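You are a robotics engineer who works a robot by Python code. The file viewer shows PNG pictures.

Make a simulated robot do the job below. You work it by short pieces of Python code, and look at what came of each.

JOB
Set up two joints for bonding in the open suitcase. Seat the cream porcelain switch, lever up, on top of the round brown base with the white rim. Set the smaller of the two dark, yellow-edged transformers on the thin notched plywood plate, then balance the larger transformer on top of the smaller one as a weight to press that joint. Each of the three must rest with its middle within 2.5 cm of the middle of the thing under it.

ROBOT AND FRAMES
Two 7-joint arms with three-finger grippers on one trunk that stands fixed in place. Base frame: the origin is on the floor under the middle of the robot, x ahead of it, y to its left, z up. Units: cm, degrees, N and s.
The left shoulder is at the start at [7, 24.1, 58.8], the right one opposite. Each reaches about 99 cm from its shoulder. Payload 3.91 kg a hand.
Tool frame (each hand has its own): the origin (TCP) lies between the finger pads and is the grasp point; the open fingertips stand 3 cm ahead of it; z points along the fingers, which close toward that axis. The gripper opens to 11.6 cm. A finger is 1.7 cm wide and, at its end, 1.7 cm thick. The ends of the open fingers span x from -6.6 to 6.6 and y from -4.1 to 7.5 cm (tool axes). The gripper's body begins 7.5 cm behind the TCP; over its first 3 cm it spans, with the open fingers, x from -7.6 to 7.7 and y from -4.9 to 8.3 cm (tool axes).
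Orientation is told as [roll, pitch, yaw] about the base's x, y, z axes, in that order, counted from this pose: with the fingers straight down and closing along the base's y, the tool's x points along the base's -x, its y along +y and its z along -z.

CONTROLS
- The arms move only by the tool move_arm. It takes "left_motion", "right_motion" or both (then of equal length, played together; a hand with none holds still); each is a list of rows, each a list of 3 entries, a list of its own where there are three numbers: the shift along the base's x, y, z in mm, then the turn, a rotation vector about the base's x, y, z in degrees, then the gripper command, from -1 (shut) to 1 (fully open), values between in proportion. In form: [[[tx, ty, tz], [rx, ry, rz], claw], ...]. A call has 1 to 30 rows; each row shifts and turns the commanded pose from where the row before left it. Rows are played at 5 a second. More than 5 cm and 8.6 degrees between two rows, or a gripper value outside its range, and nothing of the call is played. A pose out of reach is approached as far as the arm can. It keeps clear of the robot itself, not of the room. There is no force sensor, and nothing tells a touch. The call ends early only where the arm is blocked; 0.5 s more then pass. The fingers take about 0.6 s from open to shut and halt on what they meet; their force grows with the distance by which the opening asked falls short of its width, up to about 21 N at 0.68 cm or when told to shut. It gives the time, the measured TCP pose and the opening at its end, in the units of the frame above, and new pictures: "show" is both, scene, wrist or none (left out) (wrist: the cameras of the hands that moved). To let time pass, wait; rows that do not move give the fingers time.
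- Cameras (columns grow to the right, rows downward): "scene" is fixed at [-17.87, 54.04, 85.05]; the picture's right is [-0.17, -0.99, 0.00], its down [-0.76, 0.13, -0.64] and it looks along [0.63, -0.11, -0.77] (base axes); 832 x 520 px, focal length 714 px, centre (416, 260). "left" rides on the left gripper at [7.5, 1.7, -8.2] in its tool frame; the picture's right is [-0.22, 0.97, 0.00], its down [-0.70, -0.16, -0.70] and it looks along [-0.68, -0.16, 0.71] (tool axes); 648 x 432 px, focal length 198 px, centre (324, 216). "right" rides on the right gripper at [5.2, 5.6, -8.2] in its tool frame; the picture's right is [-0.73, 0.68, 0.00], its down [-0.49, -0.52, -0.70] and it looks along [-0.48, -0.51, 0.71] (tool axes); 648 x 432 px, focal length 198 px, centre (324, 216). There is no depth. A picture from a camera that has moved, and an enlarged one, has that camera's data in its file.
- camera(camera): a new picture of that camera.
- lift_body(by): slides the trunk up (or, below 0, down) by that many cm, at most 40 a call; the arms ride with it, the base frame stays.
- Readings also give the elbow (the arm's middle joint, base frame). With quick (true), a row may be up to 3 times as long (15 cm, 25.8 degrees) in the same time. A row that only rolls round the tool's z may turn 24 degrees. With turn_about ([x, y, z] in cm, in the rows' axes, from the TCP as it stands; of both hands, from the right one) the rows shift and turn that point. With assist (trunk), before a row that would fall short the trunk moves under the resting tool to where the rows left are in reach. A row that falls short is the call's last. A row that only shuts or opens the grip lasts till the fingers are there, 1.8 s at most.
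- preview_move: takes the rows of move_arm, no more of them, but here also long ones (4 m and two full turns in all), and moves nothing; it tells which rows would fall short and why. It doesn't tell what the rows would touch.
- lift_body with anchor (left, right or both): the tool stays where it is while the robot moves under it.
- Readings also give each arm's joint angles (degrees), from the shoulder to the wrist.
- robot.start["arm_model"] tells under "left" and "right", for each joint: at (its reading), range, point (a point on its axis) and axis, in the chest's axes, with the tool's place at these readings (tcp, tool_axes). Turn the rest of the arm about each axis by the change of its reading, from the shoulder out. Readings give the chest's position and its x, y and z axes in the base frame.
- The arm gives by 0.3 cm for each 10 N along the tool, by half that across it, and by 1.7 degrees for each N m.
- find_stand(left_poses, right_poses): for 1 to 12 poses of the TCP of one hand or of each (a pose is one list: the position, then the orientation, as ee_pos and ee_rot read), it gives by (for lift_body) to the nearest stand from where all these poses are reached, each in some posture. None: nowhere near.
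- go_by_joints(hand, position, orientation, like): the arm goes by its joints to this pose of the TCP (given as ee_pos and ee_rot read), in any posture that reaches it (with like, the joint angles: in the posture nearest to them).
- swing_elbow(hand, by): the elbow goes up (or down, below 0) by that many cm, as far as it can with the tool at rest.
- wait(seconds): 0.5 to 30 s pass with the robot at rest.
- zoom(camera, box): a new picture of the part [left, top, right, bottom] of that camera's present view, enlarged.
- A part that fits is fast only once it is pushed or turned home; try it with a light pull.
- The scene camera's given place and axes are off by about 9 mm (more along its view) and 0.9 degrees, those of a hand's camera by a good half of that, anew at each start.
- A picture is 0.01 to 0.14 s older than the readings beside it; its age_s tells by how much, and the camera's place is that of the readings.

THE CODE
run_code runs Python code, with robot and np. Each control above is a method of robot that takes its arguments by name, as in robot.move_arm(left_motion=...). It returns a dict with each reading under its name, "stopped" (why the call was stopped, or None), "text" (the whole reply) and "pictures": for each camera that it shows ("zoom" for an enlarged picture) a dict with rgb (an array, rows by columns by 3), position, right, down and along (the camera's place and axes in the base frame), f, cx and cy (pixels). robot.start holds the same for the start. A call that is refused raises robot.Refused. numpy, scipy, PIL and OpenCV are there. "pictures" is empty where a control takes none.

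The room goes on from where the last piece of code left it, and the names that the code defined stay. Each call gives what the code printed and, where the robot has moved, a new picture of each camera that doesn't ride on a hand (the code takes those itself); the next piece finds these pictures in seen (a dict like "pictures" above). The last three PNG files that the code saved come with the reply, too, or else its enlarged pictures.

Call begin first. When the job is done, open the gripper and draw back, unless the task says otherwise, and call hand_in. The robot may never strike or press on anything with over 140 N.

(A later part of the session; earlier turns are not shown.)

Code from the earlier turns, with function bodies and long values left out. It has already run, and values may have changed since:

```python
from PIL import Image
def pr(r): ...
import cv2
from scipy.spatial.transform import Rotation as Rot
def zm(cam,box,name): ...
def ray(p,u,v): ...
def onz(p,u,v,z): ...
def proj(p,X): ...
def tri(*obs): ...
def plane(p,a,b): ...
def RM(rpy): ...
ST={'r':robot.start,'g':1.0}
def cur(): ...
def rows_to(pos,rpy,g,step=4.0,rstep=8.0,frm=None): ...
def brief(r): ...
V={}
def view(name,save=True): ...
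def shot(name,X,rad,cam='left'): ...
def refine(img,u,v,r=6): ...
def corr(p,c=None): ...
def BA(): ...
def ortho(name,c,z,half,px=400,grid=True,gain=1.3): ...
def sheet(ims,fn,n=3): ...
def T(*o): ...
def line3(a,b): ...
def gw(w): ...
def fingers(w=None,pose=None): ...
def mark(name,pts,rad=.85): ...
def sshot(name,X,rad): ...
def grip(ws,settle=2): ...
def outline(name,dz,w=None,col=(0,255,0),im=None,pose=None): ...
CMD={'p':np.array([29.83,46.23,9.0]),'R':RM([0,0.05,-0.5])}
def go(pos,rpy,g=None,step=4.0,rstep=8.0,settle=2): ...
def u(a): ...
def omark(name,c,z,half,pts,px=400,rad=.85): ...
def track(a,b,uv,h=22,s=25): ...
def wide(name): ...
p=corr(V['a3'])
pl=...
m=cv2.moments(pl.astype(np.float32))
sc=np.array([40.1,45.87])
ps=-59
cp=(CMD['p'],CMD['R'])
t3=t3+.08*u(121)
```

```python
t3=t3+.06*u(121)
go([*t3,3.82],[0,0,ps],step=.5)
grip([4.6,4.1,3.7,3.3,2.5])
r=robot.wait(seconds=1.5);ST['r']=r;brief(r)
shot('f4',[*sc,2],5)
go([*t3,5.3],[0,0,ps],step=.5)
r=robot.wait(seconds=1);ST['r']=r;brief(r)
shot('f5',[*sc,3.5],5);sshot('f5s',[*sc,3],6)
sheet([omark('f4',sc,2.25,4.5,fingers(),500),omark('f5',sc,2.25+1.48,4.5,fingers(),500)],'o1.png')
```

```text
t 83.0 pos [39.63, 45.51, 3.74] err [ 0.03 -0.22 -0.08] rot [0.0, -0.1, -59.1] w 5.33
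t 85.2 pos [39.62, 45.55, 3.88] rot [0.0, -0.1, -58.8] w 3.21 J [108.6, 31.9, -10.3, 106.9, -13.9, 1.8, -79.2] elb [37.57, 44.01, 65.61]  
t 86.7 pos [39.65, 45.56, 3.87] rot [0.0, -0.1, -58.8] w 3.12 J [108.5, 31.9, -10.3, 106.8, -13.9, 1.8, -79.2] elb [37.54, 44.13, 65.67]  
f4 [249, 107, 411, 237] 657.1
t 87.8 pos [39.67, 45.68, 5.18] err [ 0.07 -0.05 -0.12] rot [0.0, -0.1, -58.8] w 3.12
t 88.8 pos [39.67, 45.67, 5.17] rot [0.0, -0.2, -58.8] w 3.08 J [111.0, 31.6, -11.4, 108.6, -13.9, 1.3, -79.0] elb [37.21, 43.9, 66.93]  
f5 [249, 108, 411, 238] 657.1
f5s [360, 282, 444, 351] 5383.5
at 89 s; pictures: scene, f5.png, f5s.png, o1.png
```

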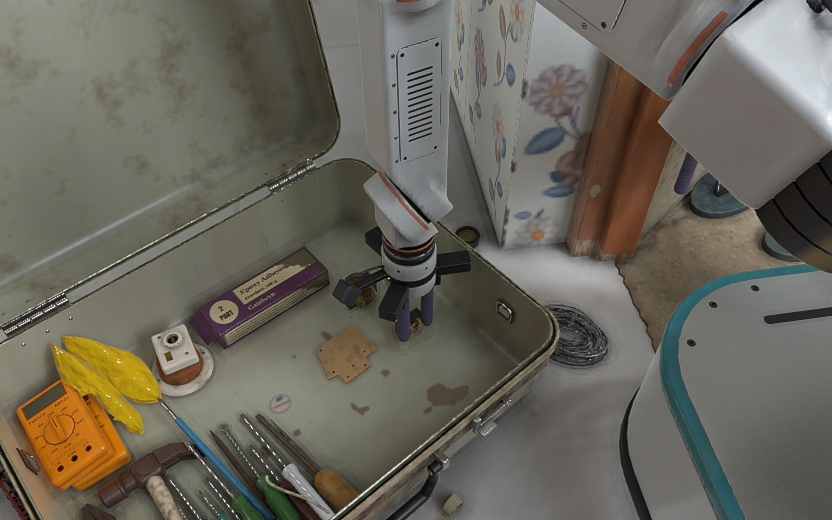

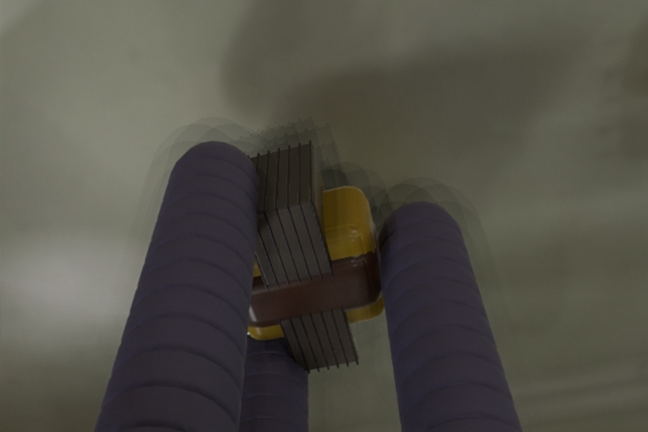

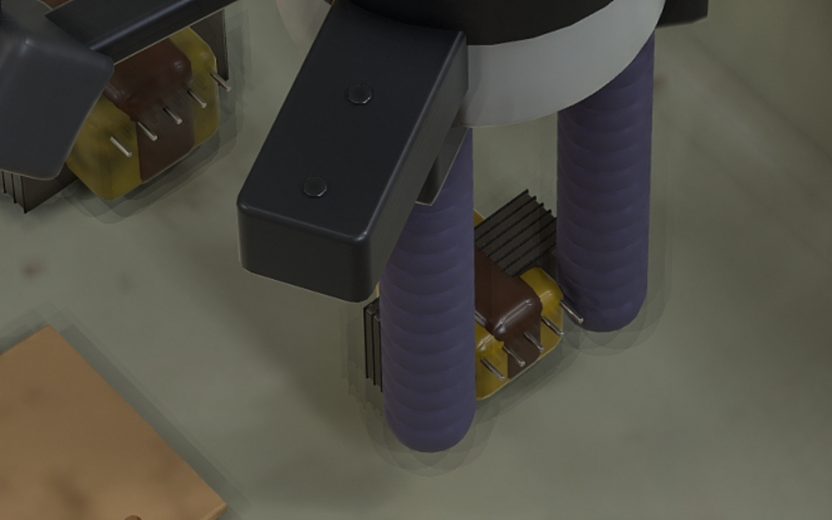

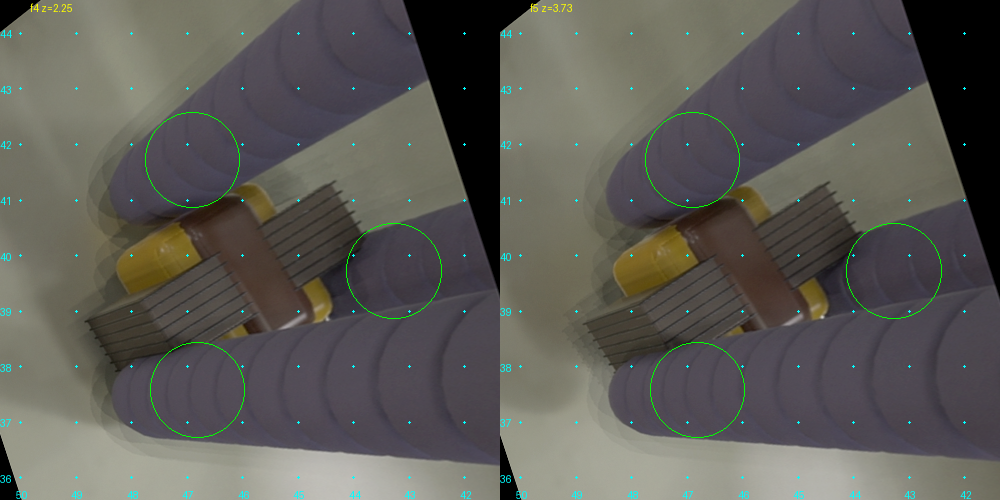

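```python
go([*t3,8.5],[0,0,ps],step=1.5,settle=0)
pc=np.array([37.3,54.95]);t4=pc-[.15,.17]
go([*t4,8.5],[0,0,ps],step=2)
go([*t4,4.8],[0,0,ps],step=1)
shot('h1',[*pc,1],6)
prev=sshot('h1s',[*pc,2],5)['rgb'];ims=[]
for z in (4.45,4.3,4.15,4.0):
    r=go([*t4,z],[0,0,ps],step=.35)
    q=sshot('h2s',[*pc,2],5);ims.append(Image.fromarray(q['rgb']).resize((624,390)))
    if r['left_ee_pos'][2]-z>0.17:break
sheet(ims,'o1.png',2)
shot('h2',[*pc,1],6)
sheet([ortho('h1',pc,.35,5),ortho('h2',pc,.35,5),ortho('h2',pc,2.55,5)],'o2.png')
Image.fromarray(V['h2']['rgb']).save('o3.png')
```

```text
t 90.2 pos [39.57, 45.69, 8.3] err [-0.03 -0.04 -0.2 ] rot [-0.1, -0.2, -58.8] w 3.56
t 91.7 pos [37.19, 54.62, 8.4] err [ 0.04 -0.16 -0.1 ] rot [0.0, -0.2, -59.0] w 3.63
t 93.0 pos [37.1, 54.6, 4.61] err [-0.05 -0.18 -0.19] rot [0.2, -0.2, -58.9] w 3.63
h1 [235, 70, 414, 226] 547.6
h1s [304, 316, 377, 376] 6191.0
t 94.6 pos [37.05, 54.59, 4.35] err [-0.1  -0.19 -0.1 ] rot [0.2, -0.2, -58.9] w 3.63
h2s [304, 316, 377, 376] 6191.0
t 95.8 pos [37.06, 54.65, 4.21] err [-0.09 -0.13 -0.09] rot [0.2, -0.2, -58.9] w 3.63
h2s [304, 316, 377, 376] 6191.0
t 97.0 pos [37.18, 54.7, 4.11] err [ 0.03 -0.08 -0.04] rot [0.2, -0.2, -58.9] w 3.63
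h2s [304, 316, 377, 376] 6191.0
t 98.2 pos [37.18, 54.7, 4.11] err [ 0.03 -0.08  0.11] rot [0.2, -0.1, -58.9] w 3.63
h2s [304, 316, 377, 376] 6191.0
h2 [233, 74, 417, 231] 544.1
at 100 s; pictures: scene, h2.png, o2.png, o3.png
```

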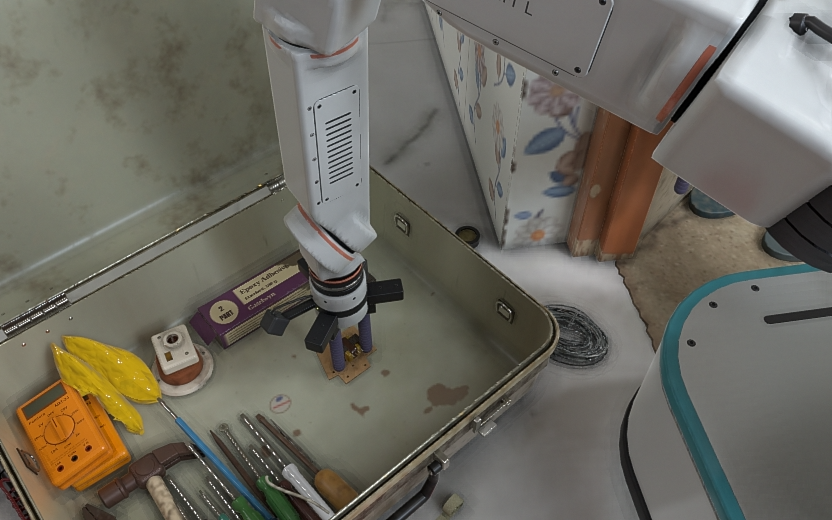

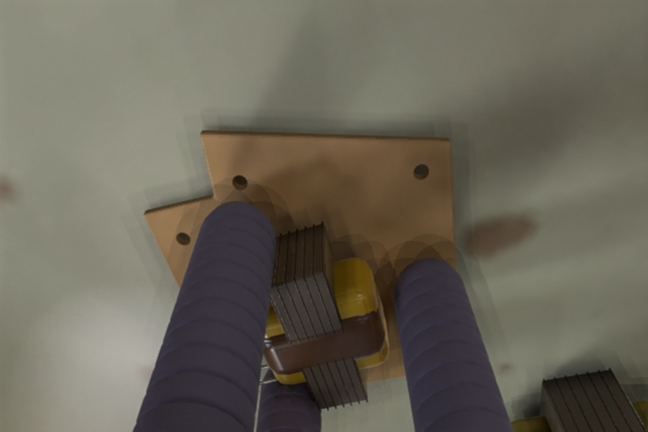

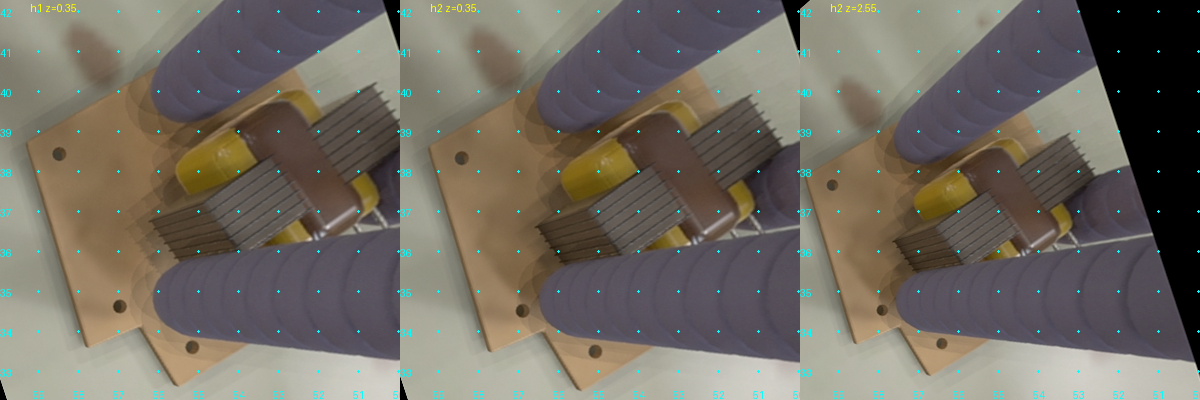

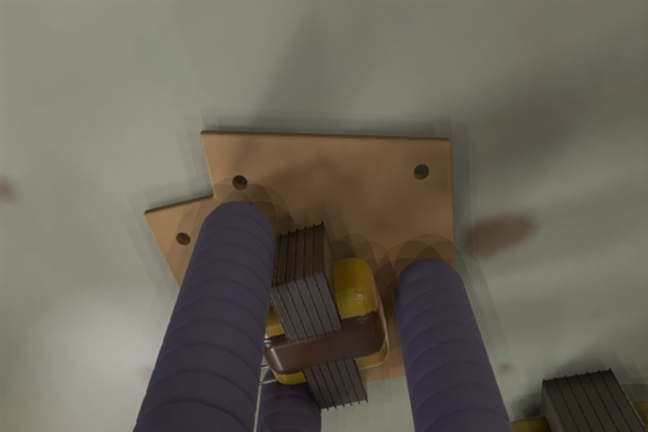

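```python
Image.fromarray(V['h2s']['rgb']).save('o0.png')
go([*t4,4.1],[0,0,ps],step=.3)
grip([4.0,4.6,5.4],3)
r=robot.wait(seconds=.5);ST['r']=r;brief(r)
shot('h3',[*pc,1],6)
go([*t4,7.5],[0,0,ps],step=1)
shot('h4',[*pc,1],6);sshot('h4s',[*pc,2],6)
sheet([Image.fromarray(V[k]['rgb']).resize((648,432)) for k in('h2s','h3','h4','h4s')],'o1.png',2)
sheet([ortho(k,pc,2.55,5) for k in('h3','h4','h4s')],'o2.png')
```

```text
t 102.2 pos [37.18, 54.7, 4.11] err [ 0.03 -0.08  0.01] rot [0.2, -0.2, -58.9] w 3.63
t 103.8 pos [37.22, 54.6, 4.08] rot [-0.2, -0.2, -58.8] w 5.38 J [112.0, 45.4, -14.0, 100.6, -20.0, -5.8, -82.9] elb [31.65, 50.97, 65.56]  
t 104.3 pos [37.22, 54.6, 4.08] rot [-0.2, -0.2, -58.8] w 5.38 J [112.0, 45.4, -14.0, 100.6, -20.0, -5.8, -82.9] elb [31.65, 50.97, 65.56]  
h3 [233, 73, 419, 231] 540.7
t 105.6 pos [37.16, 54.79, 7.62] err [0.01 0.01 0.12] rot [-0.2, -0.2, -58.8] w 5.38
h4 [247, 59, 400, 203] 593.3
h4s [297, 310, 384, 382] 5159.2
at 106 s; pictures: scene, h4s.png, o1.png, o2.png
```

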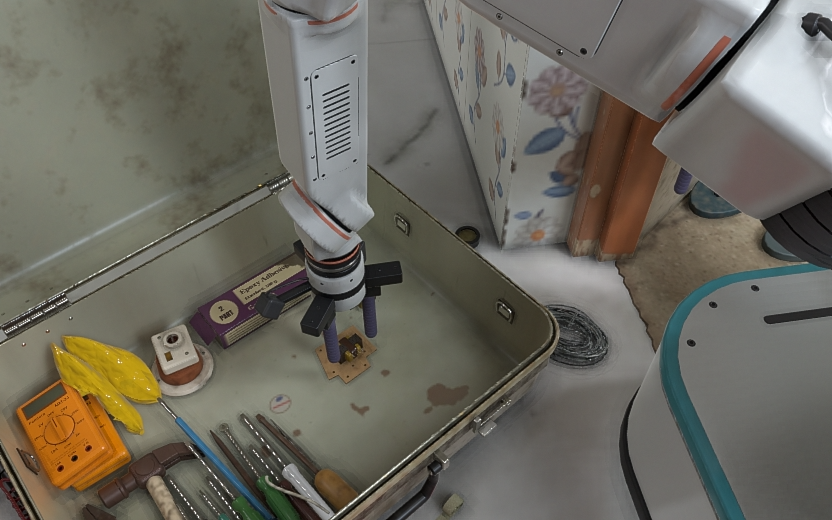

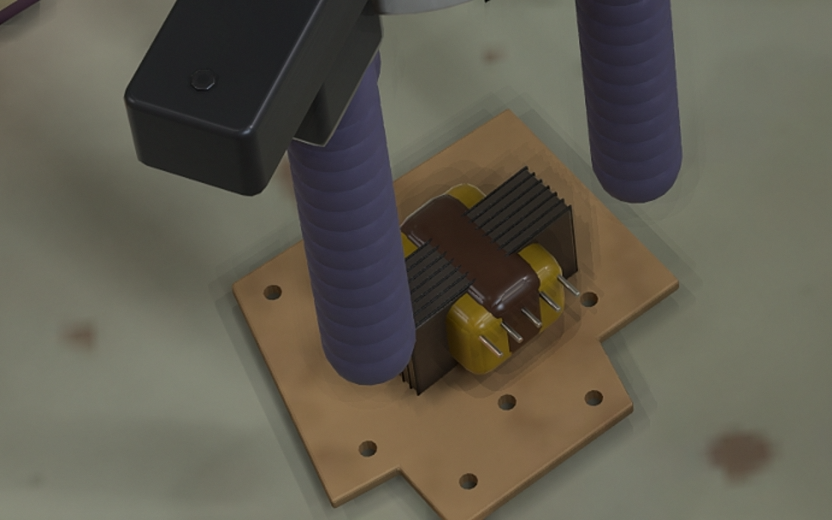

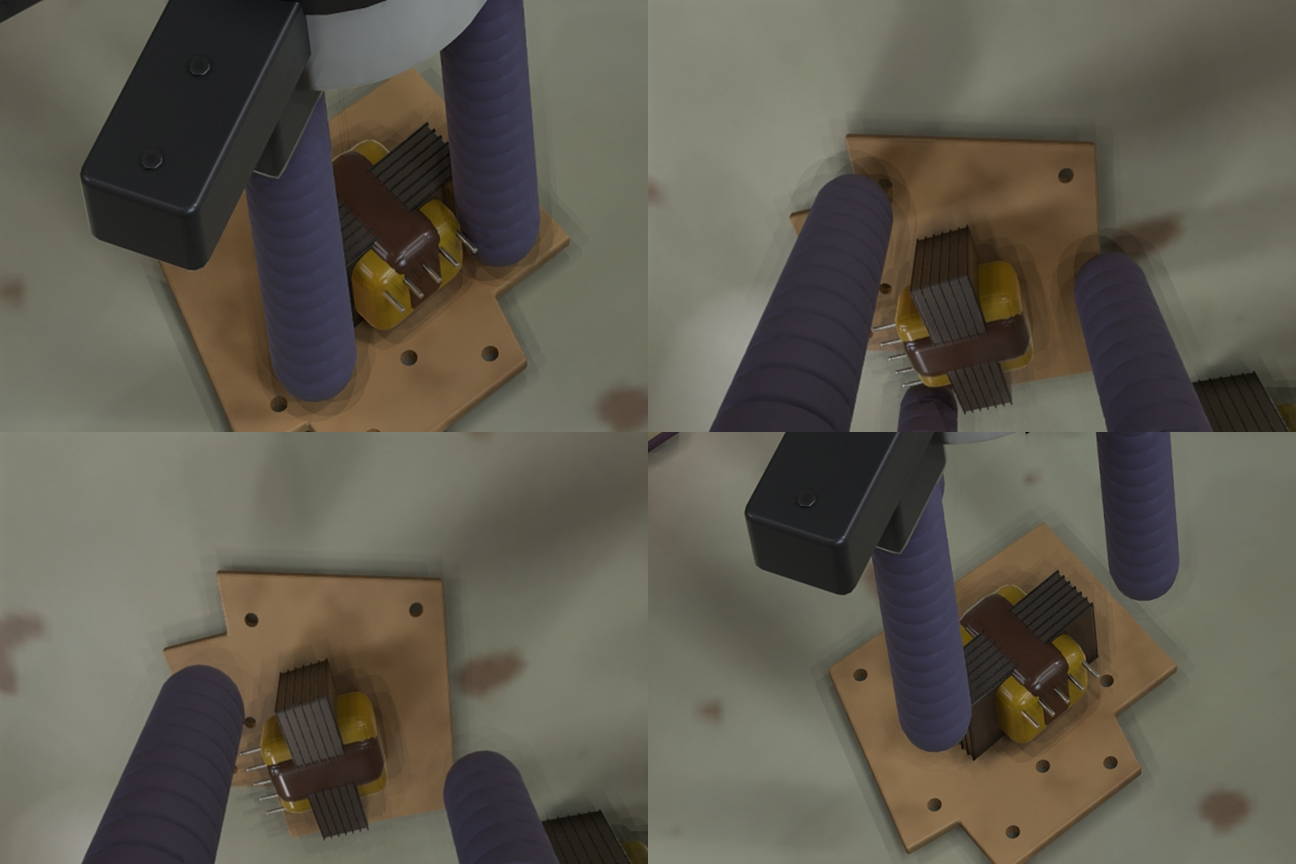

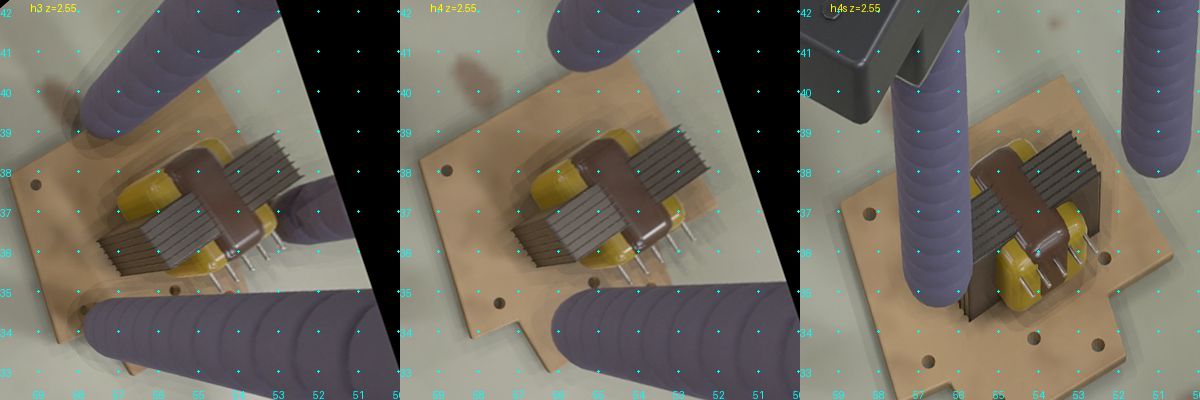

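```python
s2c=np.array([37.35,54.35])
def shotc(name,X,rad):
    q=shot(name,X,rad)
    # blend reading with commanded pose, as readings bear noise
    q['position']=np.array(q['position'])+.6*(CMD['p']+[.02,-.08,-.02]-q['tcp']);return q
go([*s2c,9],[0,0,-59],g=gw(9));shotc('i1',[*s2c,2],4)
go([*s2c,9],[0,0,31]);shotc('i2',[*s2c,2],4)
go([*s2c,9],[0,0,121]);shotc('i3',[*s2c,2],4)
sshot('i3s',[*s2c,2],4)
sheet([ortho(k,s2c,2.55,3.5,420) for k in('i1','i2','i3')],'o1.png')
sheet([Image.fromarray(np.clip(255*(V[k]['rgb']/255.)**.65,0,255).astype(np.uint8)).resize((648,432)) for k in('i1','i2','i3','i3s')],'o2.png',2)
Image.fromarray(V['i2']['rgb']).save('o3.png')
```

```text
t 106.3 pos [37.29, 54.15, 8.91] err [-0.06 -0.2  -0.09] rot [-0.3, -0.2, -58.8] w 8.98
i1 [275, 98, 371, 188] 949.2
t 109.4 pos [37.4, 54.08, 9.04] err [ 0.05 -0.27  0.04] rot [0.1, 0.0, 31.1] w 8.98
i2 [277, 97, 373, 188] 938.8
t 112.3 pos [37.5, 54.36, 9.11] err [0.15 0.01 0.11] rot [0.3, -0.3, 121.2] w 8.98
i3 [275, 100, 371, 189] 959.9
i3s [316, 320, 374, 369] 7580.8
at 112 s; pictures: scene, o1.png, o2.png, o3.png
```

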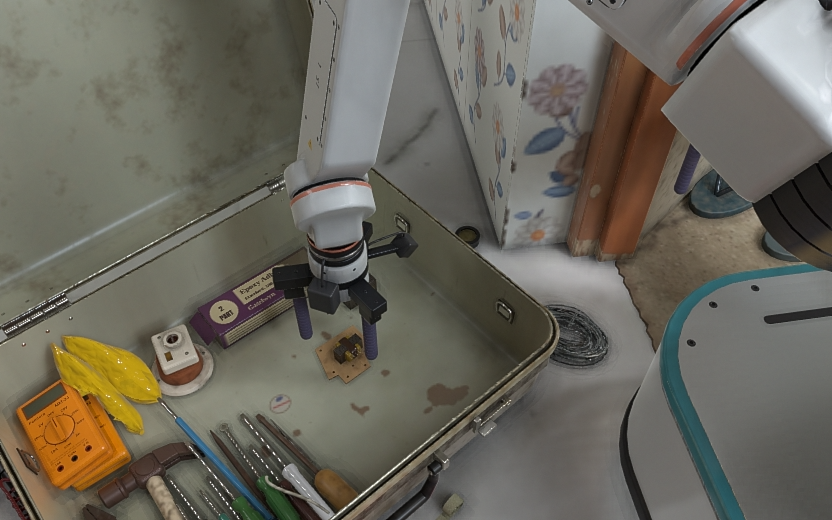

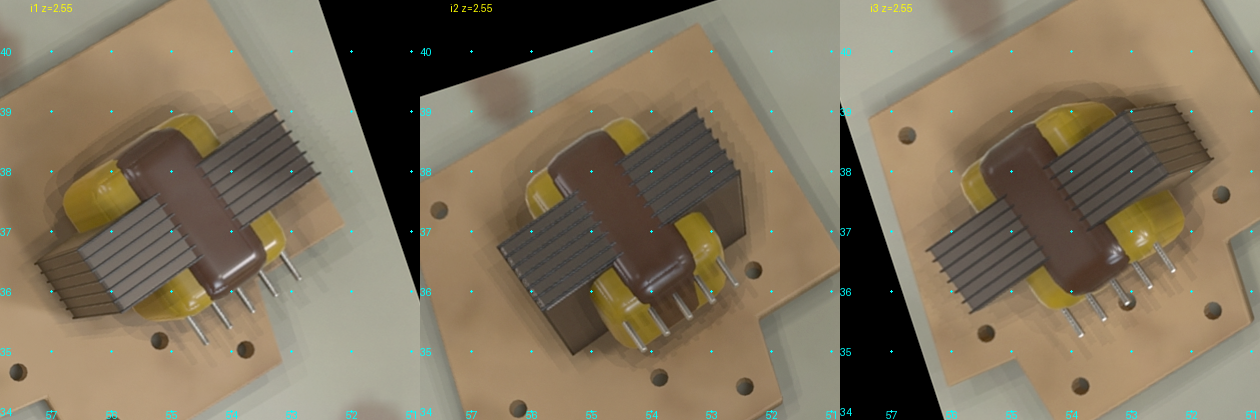

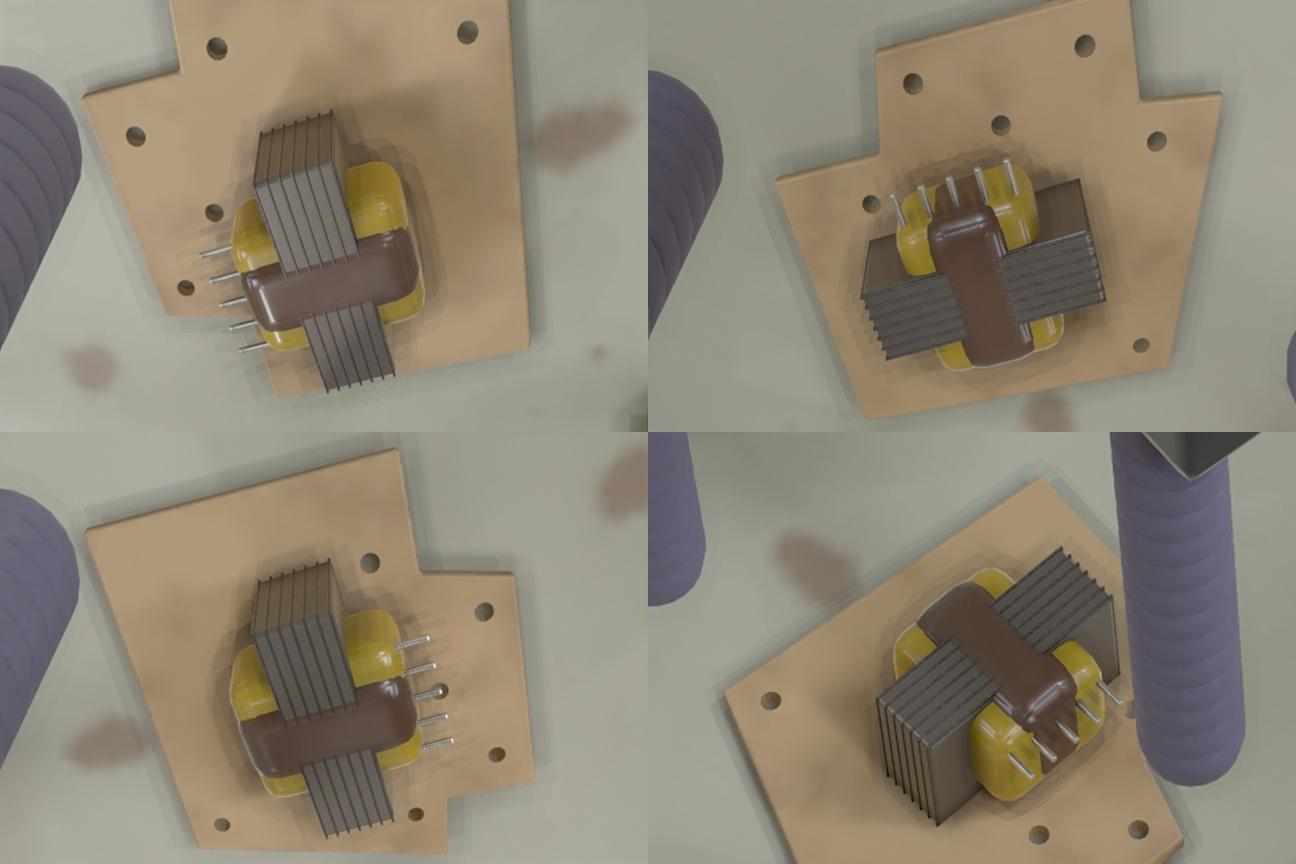

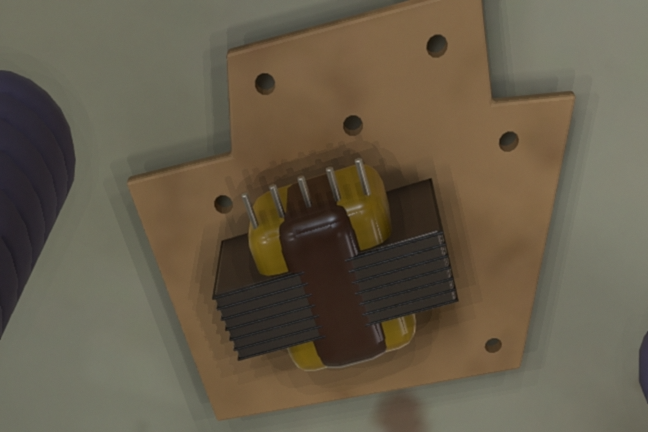

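```python
bg=np.array([47.0,51.95]);t5=bg+1.92*u(31)
go([*s2c,10],[0,0,-59],g=gw(7.4),settle=0)
go([*t5,10],[0,0,-59],step=2.5)
go([*t5,7.8],[0,0,-59],step=1.2)
shotc('j1',[*bg,2],6);sshot('j1s',[*bg,5],10)
cp=(CMD['p'],CMD['R'])
sheet([omark(k,bg+[1,.5],3.3,6,fingers(7.4,cp)+fingers(5.98,cp),450) for k in('a4','j1','s1')],'o1.png')
```

```text
t 117.0 pos [37.56, 54.22, 9.79] err [ 0.21 -0.13 -0.21] rot [0.5, -0.2, -82.4] w 7.35
t 117.6 pos [37.81, 54.1, 9.72] err [-10.84   1.16  -0.28] rot [0.5, -0.2, -82.4] w 7.35
t 118.5 pos [37.91, 54.2, 7.61] err [-10.74   1.26  -0.19] rot [0.5, -0.2, -82.5] w 7.35
j1 [363, 91, 523, 225] 637.5
j1s [283, 224, 421, 331] 3471.6
at 119 s; pictures: scene, j1.png, j1s.png, o1.png
```

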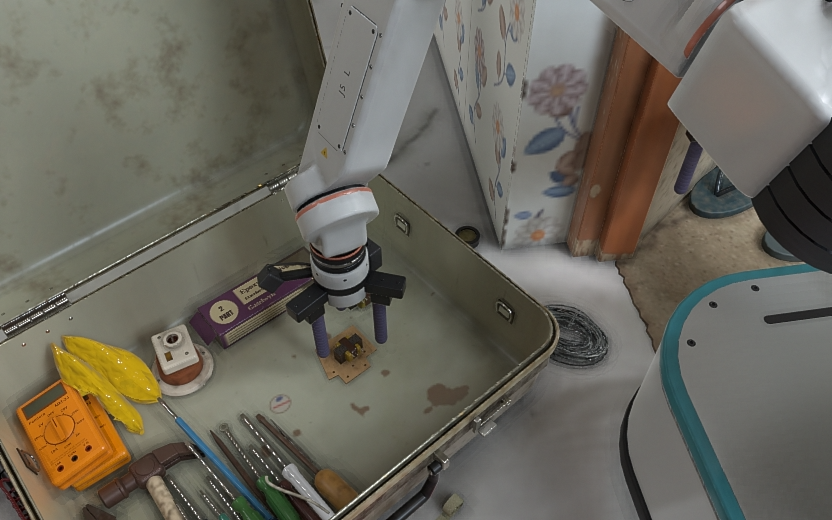

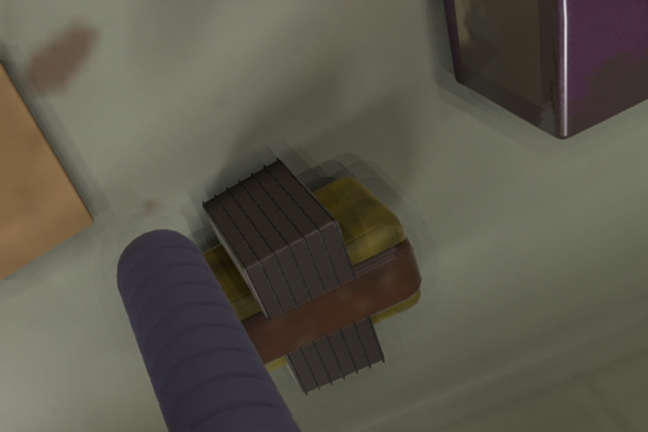

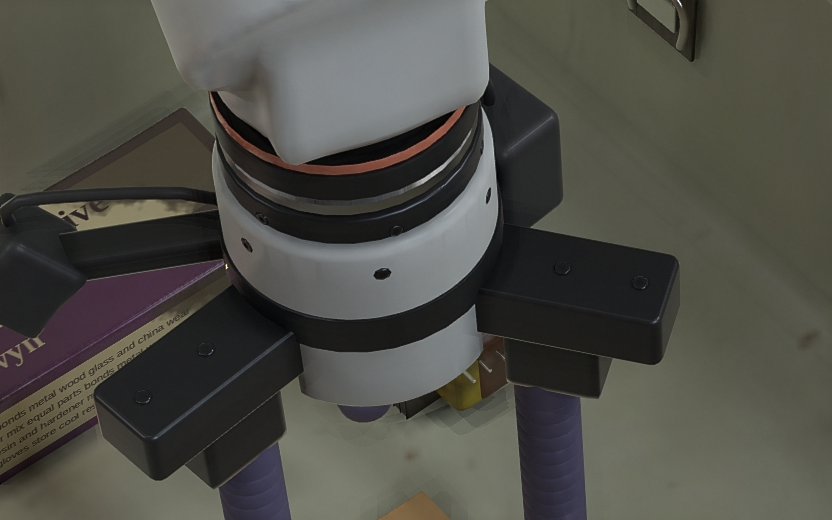

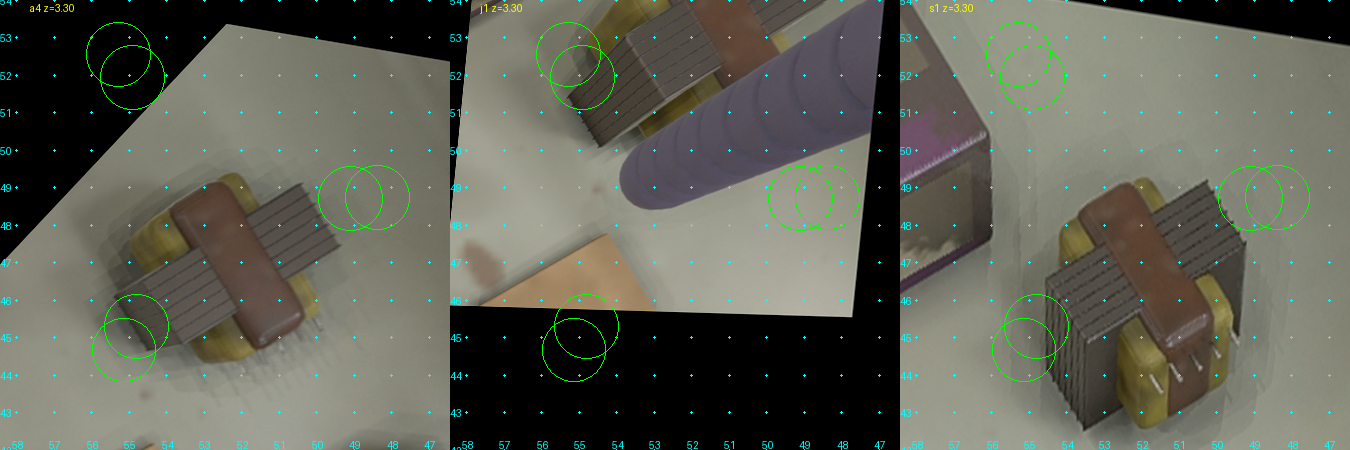

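```python
print(ST['r']['text'])
_go=go
def go(pos,rpy,g=None,step=4.0,rstep=8.0,settle=2,tol=.6):
    r=_go(pos,rpy,g,step,rstep,settle)
    p,R=cur();e=np.linalg.norm(p-CMD['p']);a=np.degrees(Rot.from_matrix(R@CMD['R'].T).magnitude())
    if e>tol or a>2.5 or 'short' in r['text']:
        print(r['text']);CMD['p'],CMD['R']=p,R;raise RuntimeError('fell short')
    return r
CMD['p'],CMD['R']=cur()
go([37.8,54.2,12],[0,0,265],step=1.2)
go([37.8,54.2,12],[0,0,170])
go([37.8,54.2,12],[0,0,60])
go([37.8,54.2,12],[0,0,-59])
brief(ST['r'])
```

```text
time: 118.5
left_ee_pos: [37.91, 54.2, 7.61]
left_ee_rot: [0.5, -0.2, -82.5]
left_grip_width: 7.35
left_joint angles: [107.9, 21.9, -29.0, 104.9, 90.5, -25.1, 170.8]
left_elbow: [40.01, 39.49, 66.5]
right_ee_pos: [43.4, 2.71, 22.3]
right_ee_rot: [0.0, 0.1, 0.0]
right_grip_width: 11.57
right_joint angles: [112.6, 7.3, 48.4, 113.5, 84.7, 55.0, -100.5]
right_elbow: [41.74, -26.48, 71.37]
left joints allow a turn about the tool's z of: [360.0, 0.0]
trunk travel left (down, up): [-12.5, 71.5]
chest position: [0.26, -0.01, 58.77]
chest axes: [[1.0, 0.0, -0.0038], [0.0, 1.0, -0.0016], [0.0038, 0.0016, 1.0]]
t 119.8 pos [37.75, 54.28, 12.04] err [-0.05  0.08  0.04] rot [0.0, 0.0, -94.9] w 7.35
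t 123.0 pos [37.79, 54.05, 12.01] err [-0.01 -0.15  0.01] rot [0.0, 0.1, 169.9] w 7.35
t 126.7 pos [37.77, 54.15, 11.98] err [-0.03 -0.05 -0.02] rot [0.1, 0.2, 59.8] w 7.35
t 130.1 pos [37.72, 54.15, 12.0] err [-0.08 -0.05  0.  ] rot [0.0, -0.1, -59.0] w 7.35
t 130.1 pos [37.72, 54.15, 12.0] rot [0.0, -0.1, -59.0] w 7.35 J [126.5, 39.9, -23.7, 109.5, -9.0, -8.8, -91.0] elb [30.93, 48.94, 73.24]
at 130 s; pictures: scene
```

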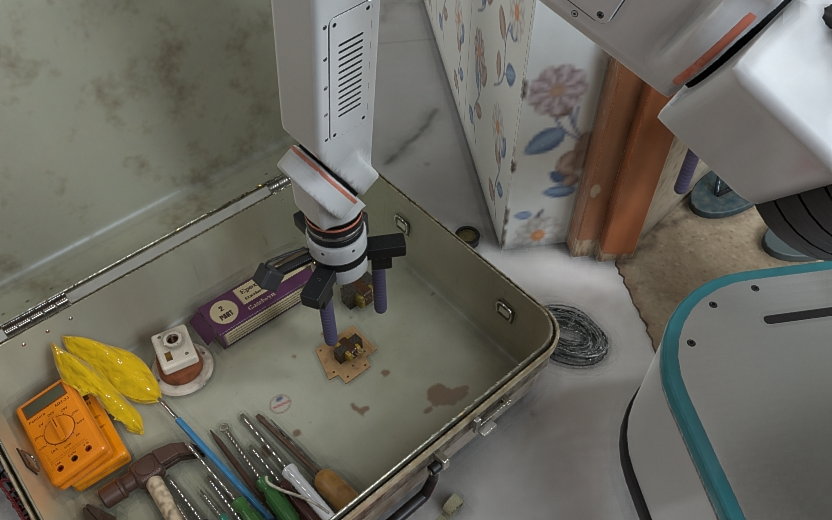

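```python
go([*t5,11],[0,0,-59],step=2.5)
go([*t5,7.8],[0,0,-59],step=1.2)
shotc('j1',[*bg,2],6);sshot('j1s',[*bg,5],10)
cp=(CMD['p'],CMD['R'])
sheet([omark(k,bg+[1,.5],3.3,6,fingers(7.4,cp)+fingers(5.98,cp),450) for k in('a4','j1','s1')],'o1.png')
```

```text
t 131.8 pos [48.6, 52.91, 10.91] err [-0.05 -0.03 -0.09] rot [0.0, -0.1, -58.9] w 7.35
t 132.9 pos [48.76, 52.86, 7.73] err [ 0.11 -0.08 -0.07] rot [0.0, -0.1, -58.9] w 7.35
j1 [218, 77, 373, 216] 614.6
j1s [283, 224, 421, 331] 3471.6
at 133 s; pictures: scene, j1.png, j1s.png, o1.png
```

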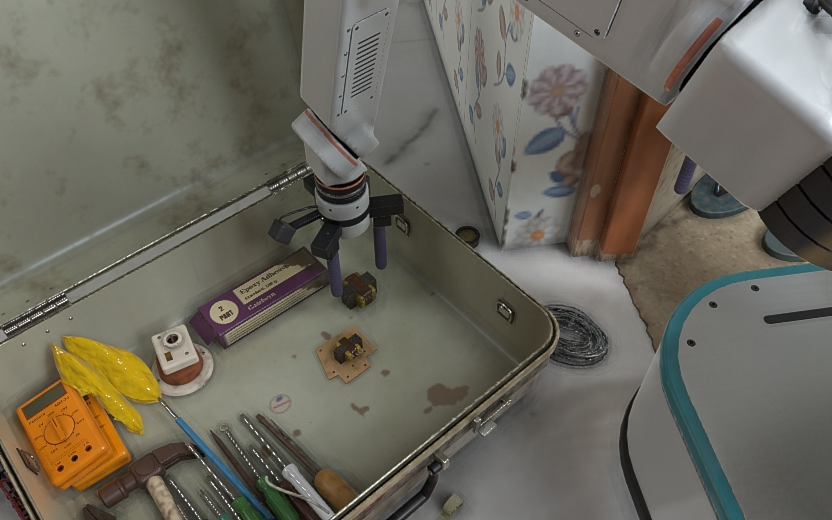

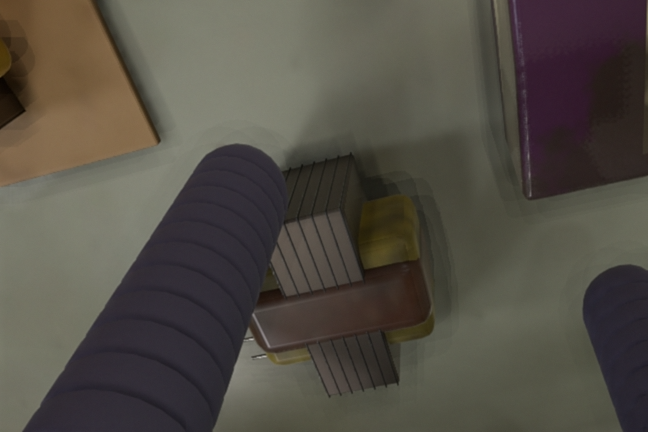

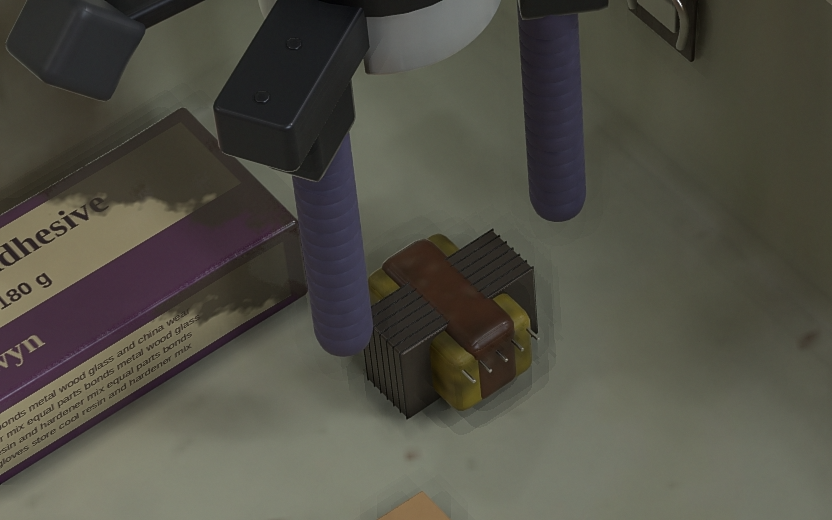

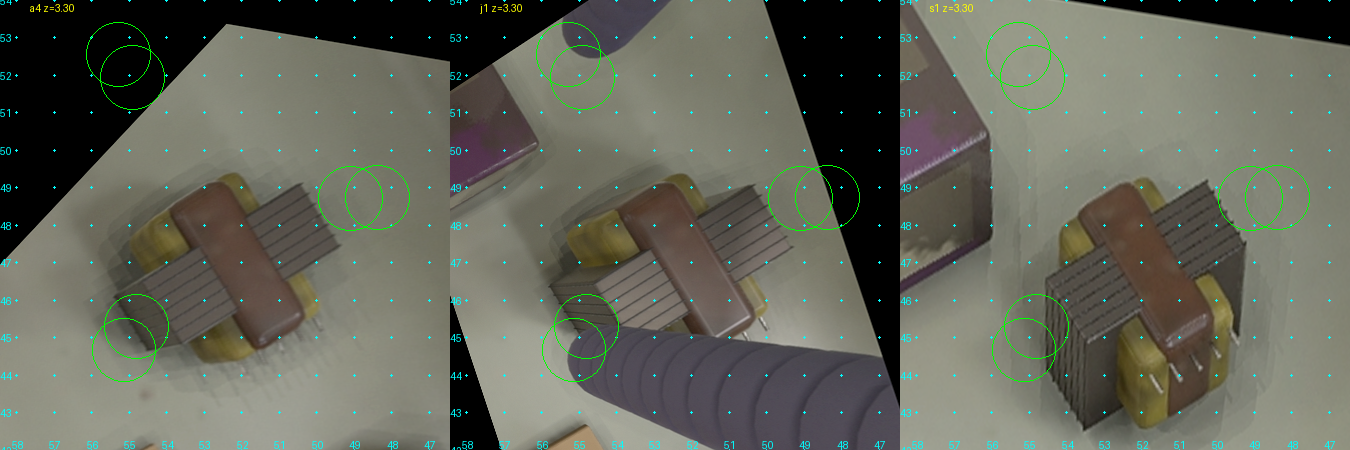

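```python
go([*t5,5],[0,0,-59],step=.8)
go([*t5,3.95],[0,0,-59],step=.5)
shotc('j2',[*bg,2],6)
grip([6.8,6.3,5.9,5.4,5.0])
r=robot.wait(seconds=1.5);ST['r']=r;brief(r)
shotc('j3',[*bg,2],6);sshot('j3s',[*bg,3],6)
go([*t5,5.2],[0,0,-59],step=.4)
r=robot.wait(seconds=1.5);ST['r']=r;brief(r)
shotc('j4',[*bg,3.25],6);sshot('j4s',[*bg,3],6)
sheet([Image.fromarray(np.clip(255*(V[k]['rgb']/255.)**.65,0,255).astype(np.uint8)).resize((648,432)) for k in('j3','j4','j3s','j4s')],'o2.png',2)
sheet([ortho('j2',bg,3.3,5),ortho('j3',bg,3.3,5),ortho('j4',bg,3.3+1.25,5)],'o1.png')
```

```text
t 134.2 pos [48.72, 52.63, 4.9] err [ 0.07 -0.31 -0.1 ] rot [0.0, -0.1, -58.9] w 7.35
t 135.3 pos [48.61, 52.88, 3.86] err [-0.04 -0.06 -0.09] rot [0.0, -0.1, -58.9] w 7.35
j2 [192, 95, 382, 246] 565.8
t 147.1 pos [48.63, 52.89, 3.87] rot [0.1, 0.0, -58.9] w 5.94 J [104.7, 35.5, -6.5, 86.3, -3.9, -17.9, -82.2] elb [36.72, 45.82, 63.53]  
t 148.7 pos [48.63, 52.89, 3.87] rot [0.1, 0.0, -58.9] w 5.94 J [104.7, 35.5, -6.5, 86.3, -3.9, -17.9, -82.2] elb [36.72, 45.82, 63.53]  
j3 [194, 95, 383, 246] 565.8
j3s [313, 252, 394, 316] 5804.0
t 150.9 pos [48.75, 52.98, 5.16] err [ 0.1   0.04 -0.04] rot [0.1, 0.0, -58.9] w 5.94
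t 152.5 pos [48.75, 52.98, 5.15] rot [0.1, 0.0, -58.9] w 5.94 J [107.0, 35.5, -7.6, 88.0, -4.2, -17.8, -82.2] elb [36.55, 45.64, 64.41]  
j4 [192, 96, 382, 248] 562.0
j4s [313, 252, 394, 316] 5804.0
at 153 s; pictures: scene, j4s.png, o2.png, o1.png
```

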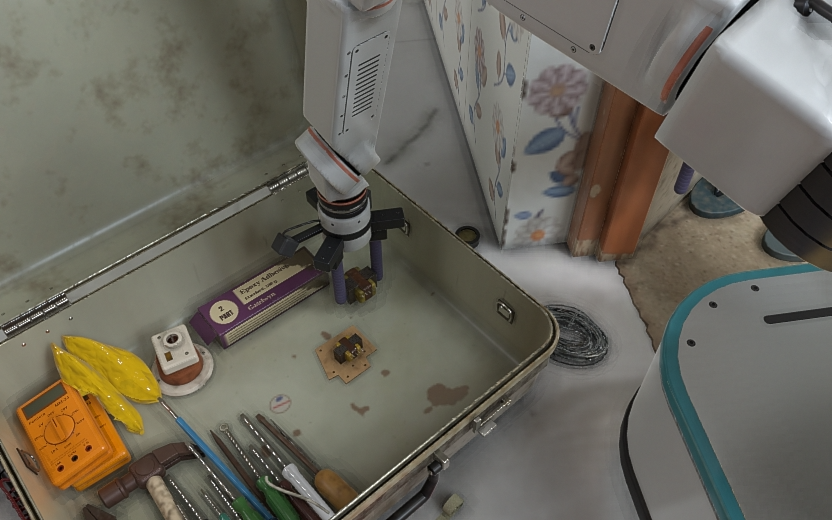

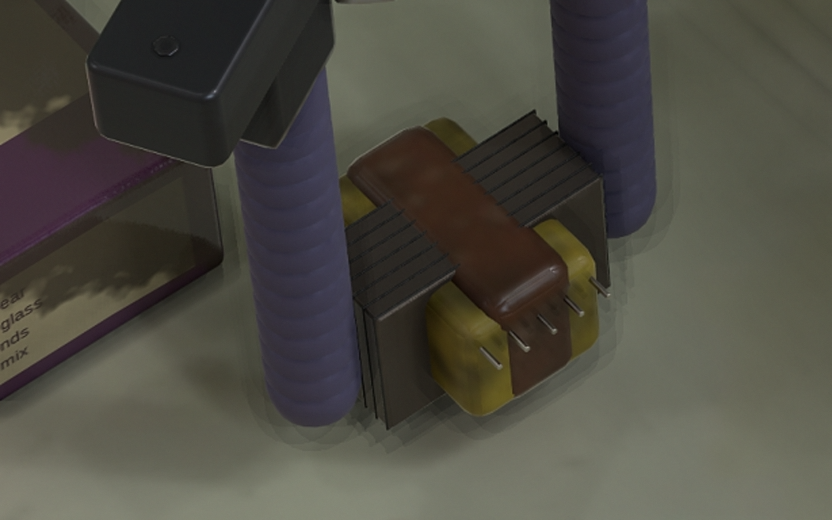

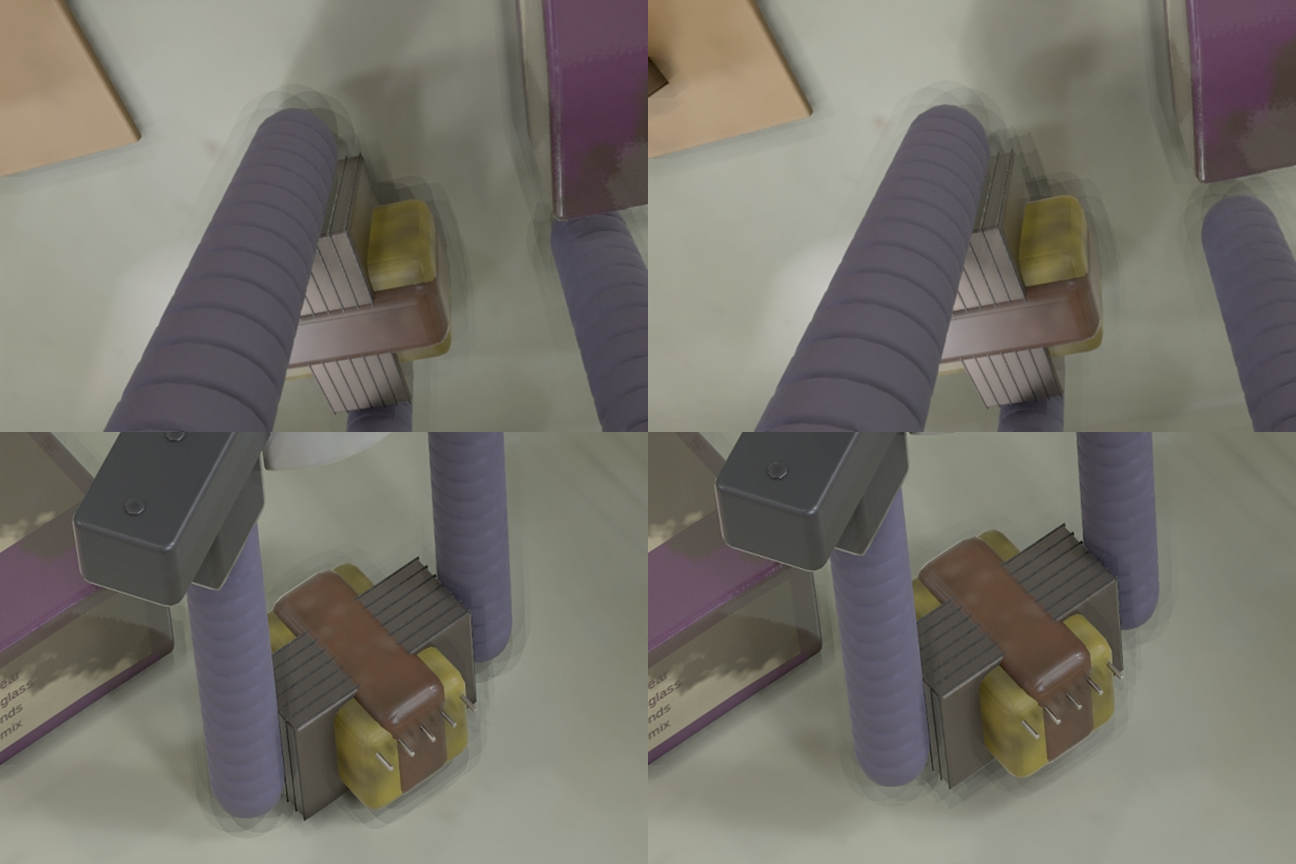

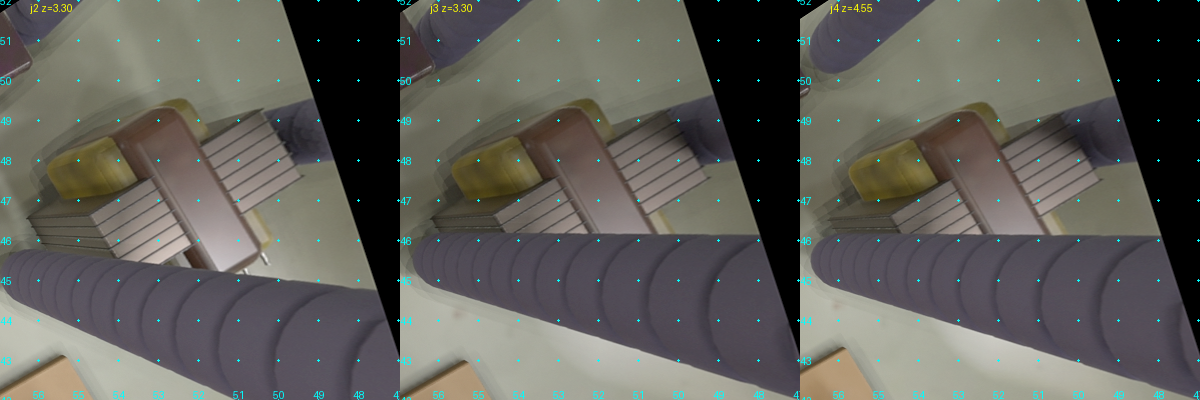

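```python
s2c=np.array([37.33,54.48]);p6=-55.1;t6=s2c+1.85*u(p6+90)
go([*t5,10],[0,0,-59],step=1.2)
go([*t6,10],[0,0,p6],step=1.5)
shotc('k1',[*s2c,5],7);sshot('k1s',[*s2c,5],6)
go([*t6,7.4],[0,0,p6],step=.7)
shotc('k2',[*s2c,4],6);sshot('k2s',[*s2c,4],6)
def br(k):return Image.fromarray(np.clip(255*(V[k]['rgb']/255.)**.65,0,255).astype(np.uint8)).resize((648,432))
sheet([br(k) for k in('k1','k2','k1s','k2s')],'o2.png',2)
sheet([omark('k1',s2c,2.45,4,[s2c],400,.1),omark('k2',s2c,3.3+7.4-3.95,4,[s2c],400,.1),omark('k2s',s2c,3.3+7.4-3.95,4,[s2c],400,.1),omark('k1s',s2c,2.45,4,[s2c],400,.1),omark('k2',s2c,.3,4,[s2c],400,.1),omark('k1s',s2c,3.3+10-3.95,4,[s2c],400,.1)],'o1.png')
```

```text
t 156.4 pos [48.64, 52.89, 9.81] err [-0.01 -0.05 -0.19] rot [0.1, 0.0, -58.9] w 5.94
t 158.3 pos [38.78, 55.61, 9.87] err [-0.07  0.07 -0.13] rot [0.1, 0.1, -55.3] w 5.94
k1 [200, 63, 392, 227] 520.9
k1s [298, 297, 387, 370] 5088.5
t 160.8 pos [38.89, 55.5, 7.29] err [ 0.04 -0.04 -0.11] rot [0.1, 0.1, -55.3] w 5.94
k2 [204, 89, 382, 234] 589.2
k2s [299, 301, 387, 374] 5088.5
at 161 s; pictures: scene, k2s.png, o2.png, o1.png
```

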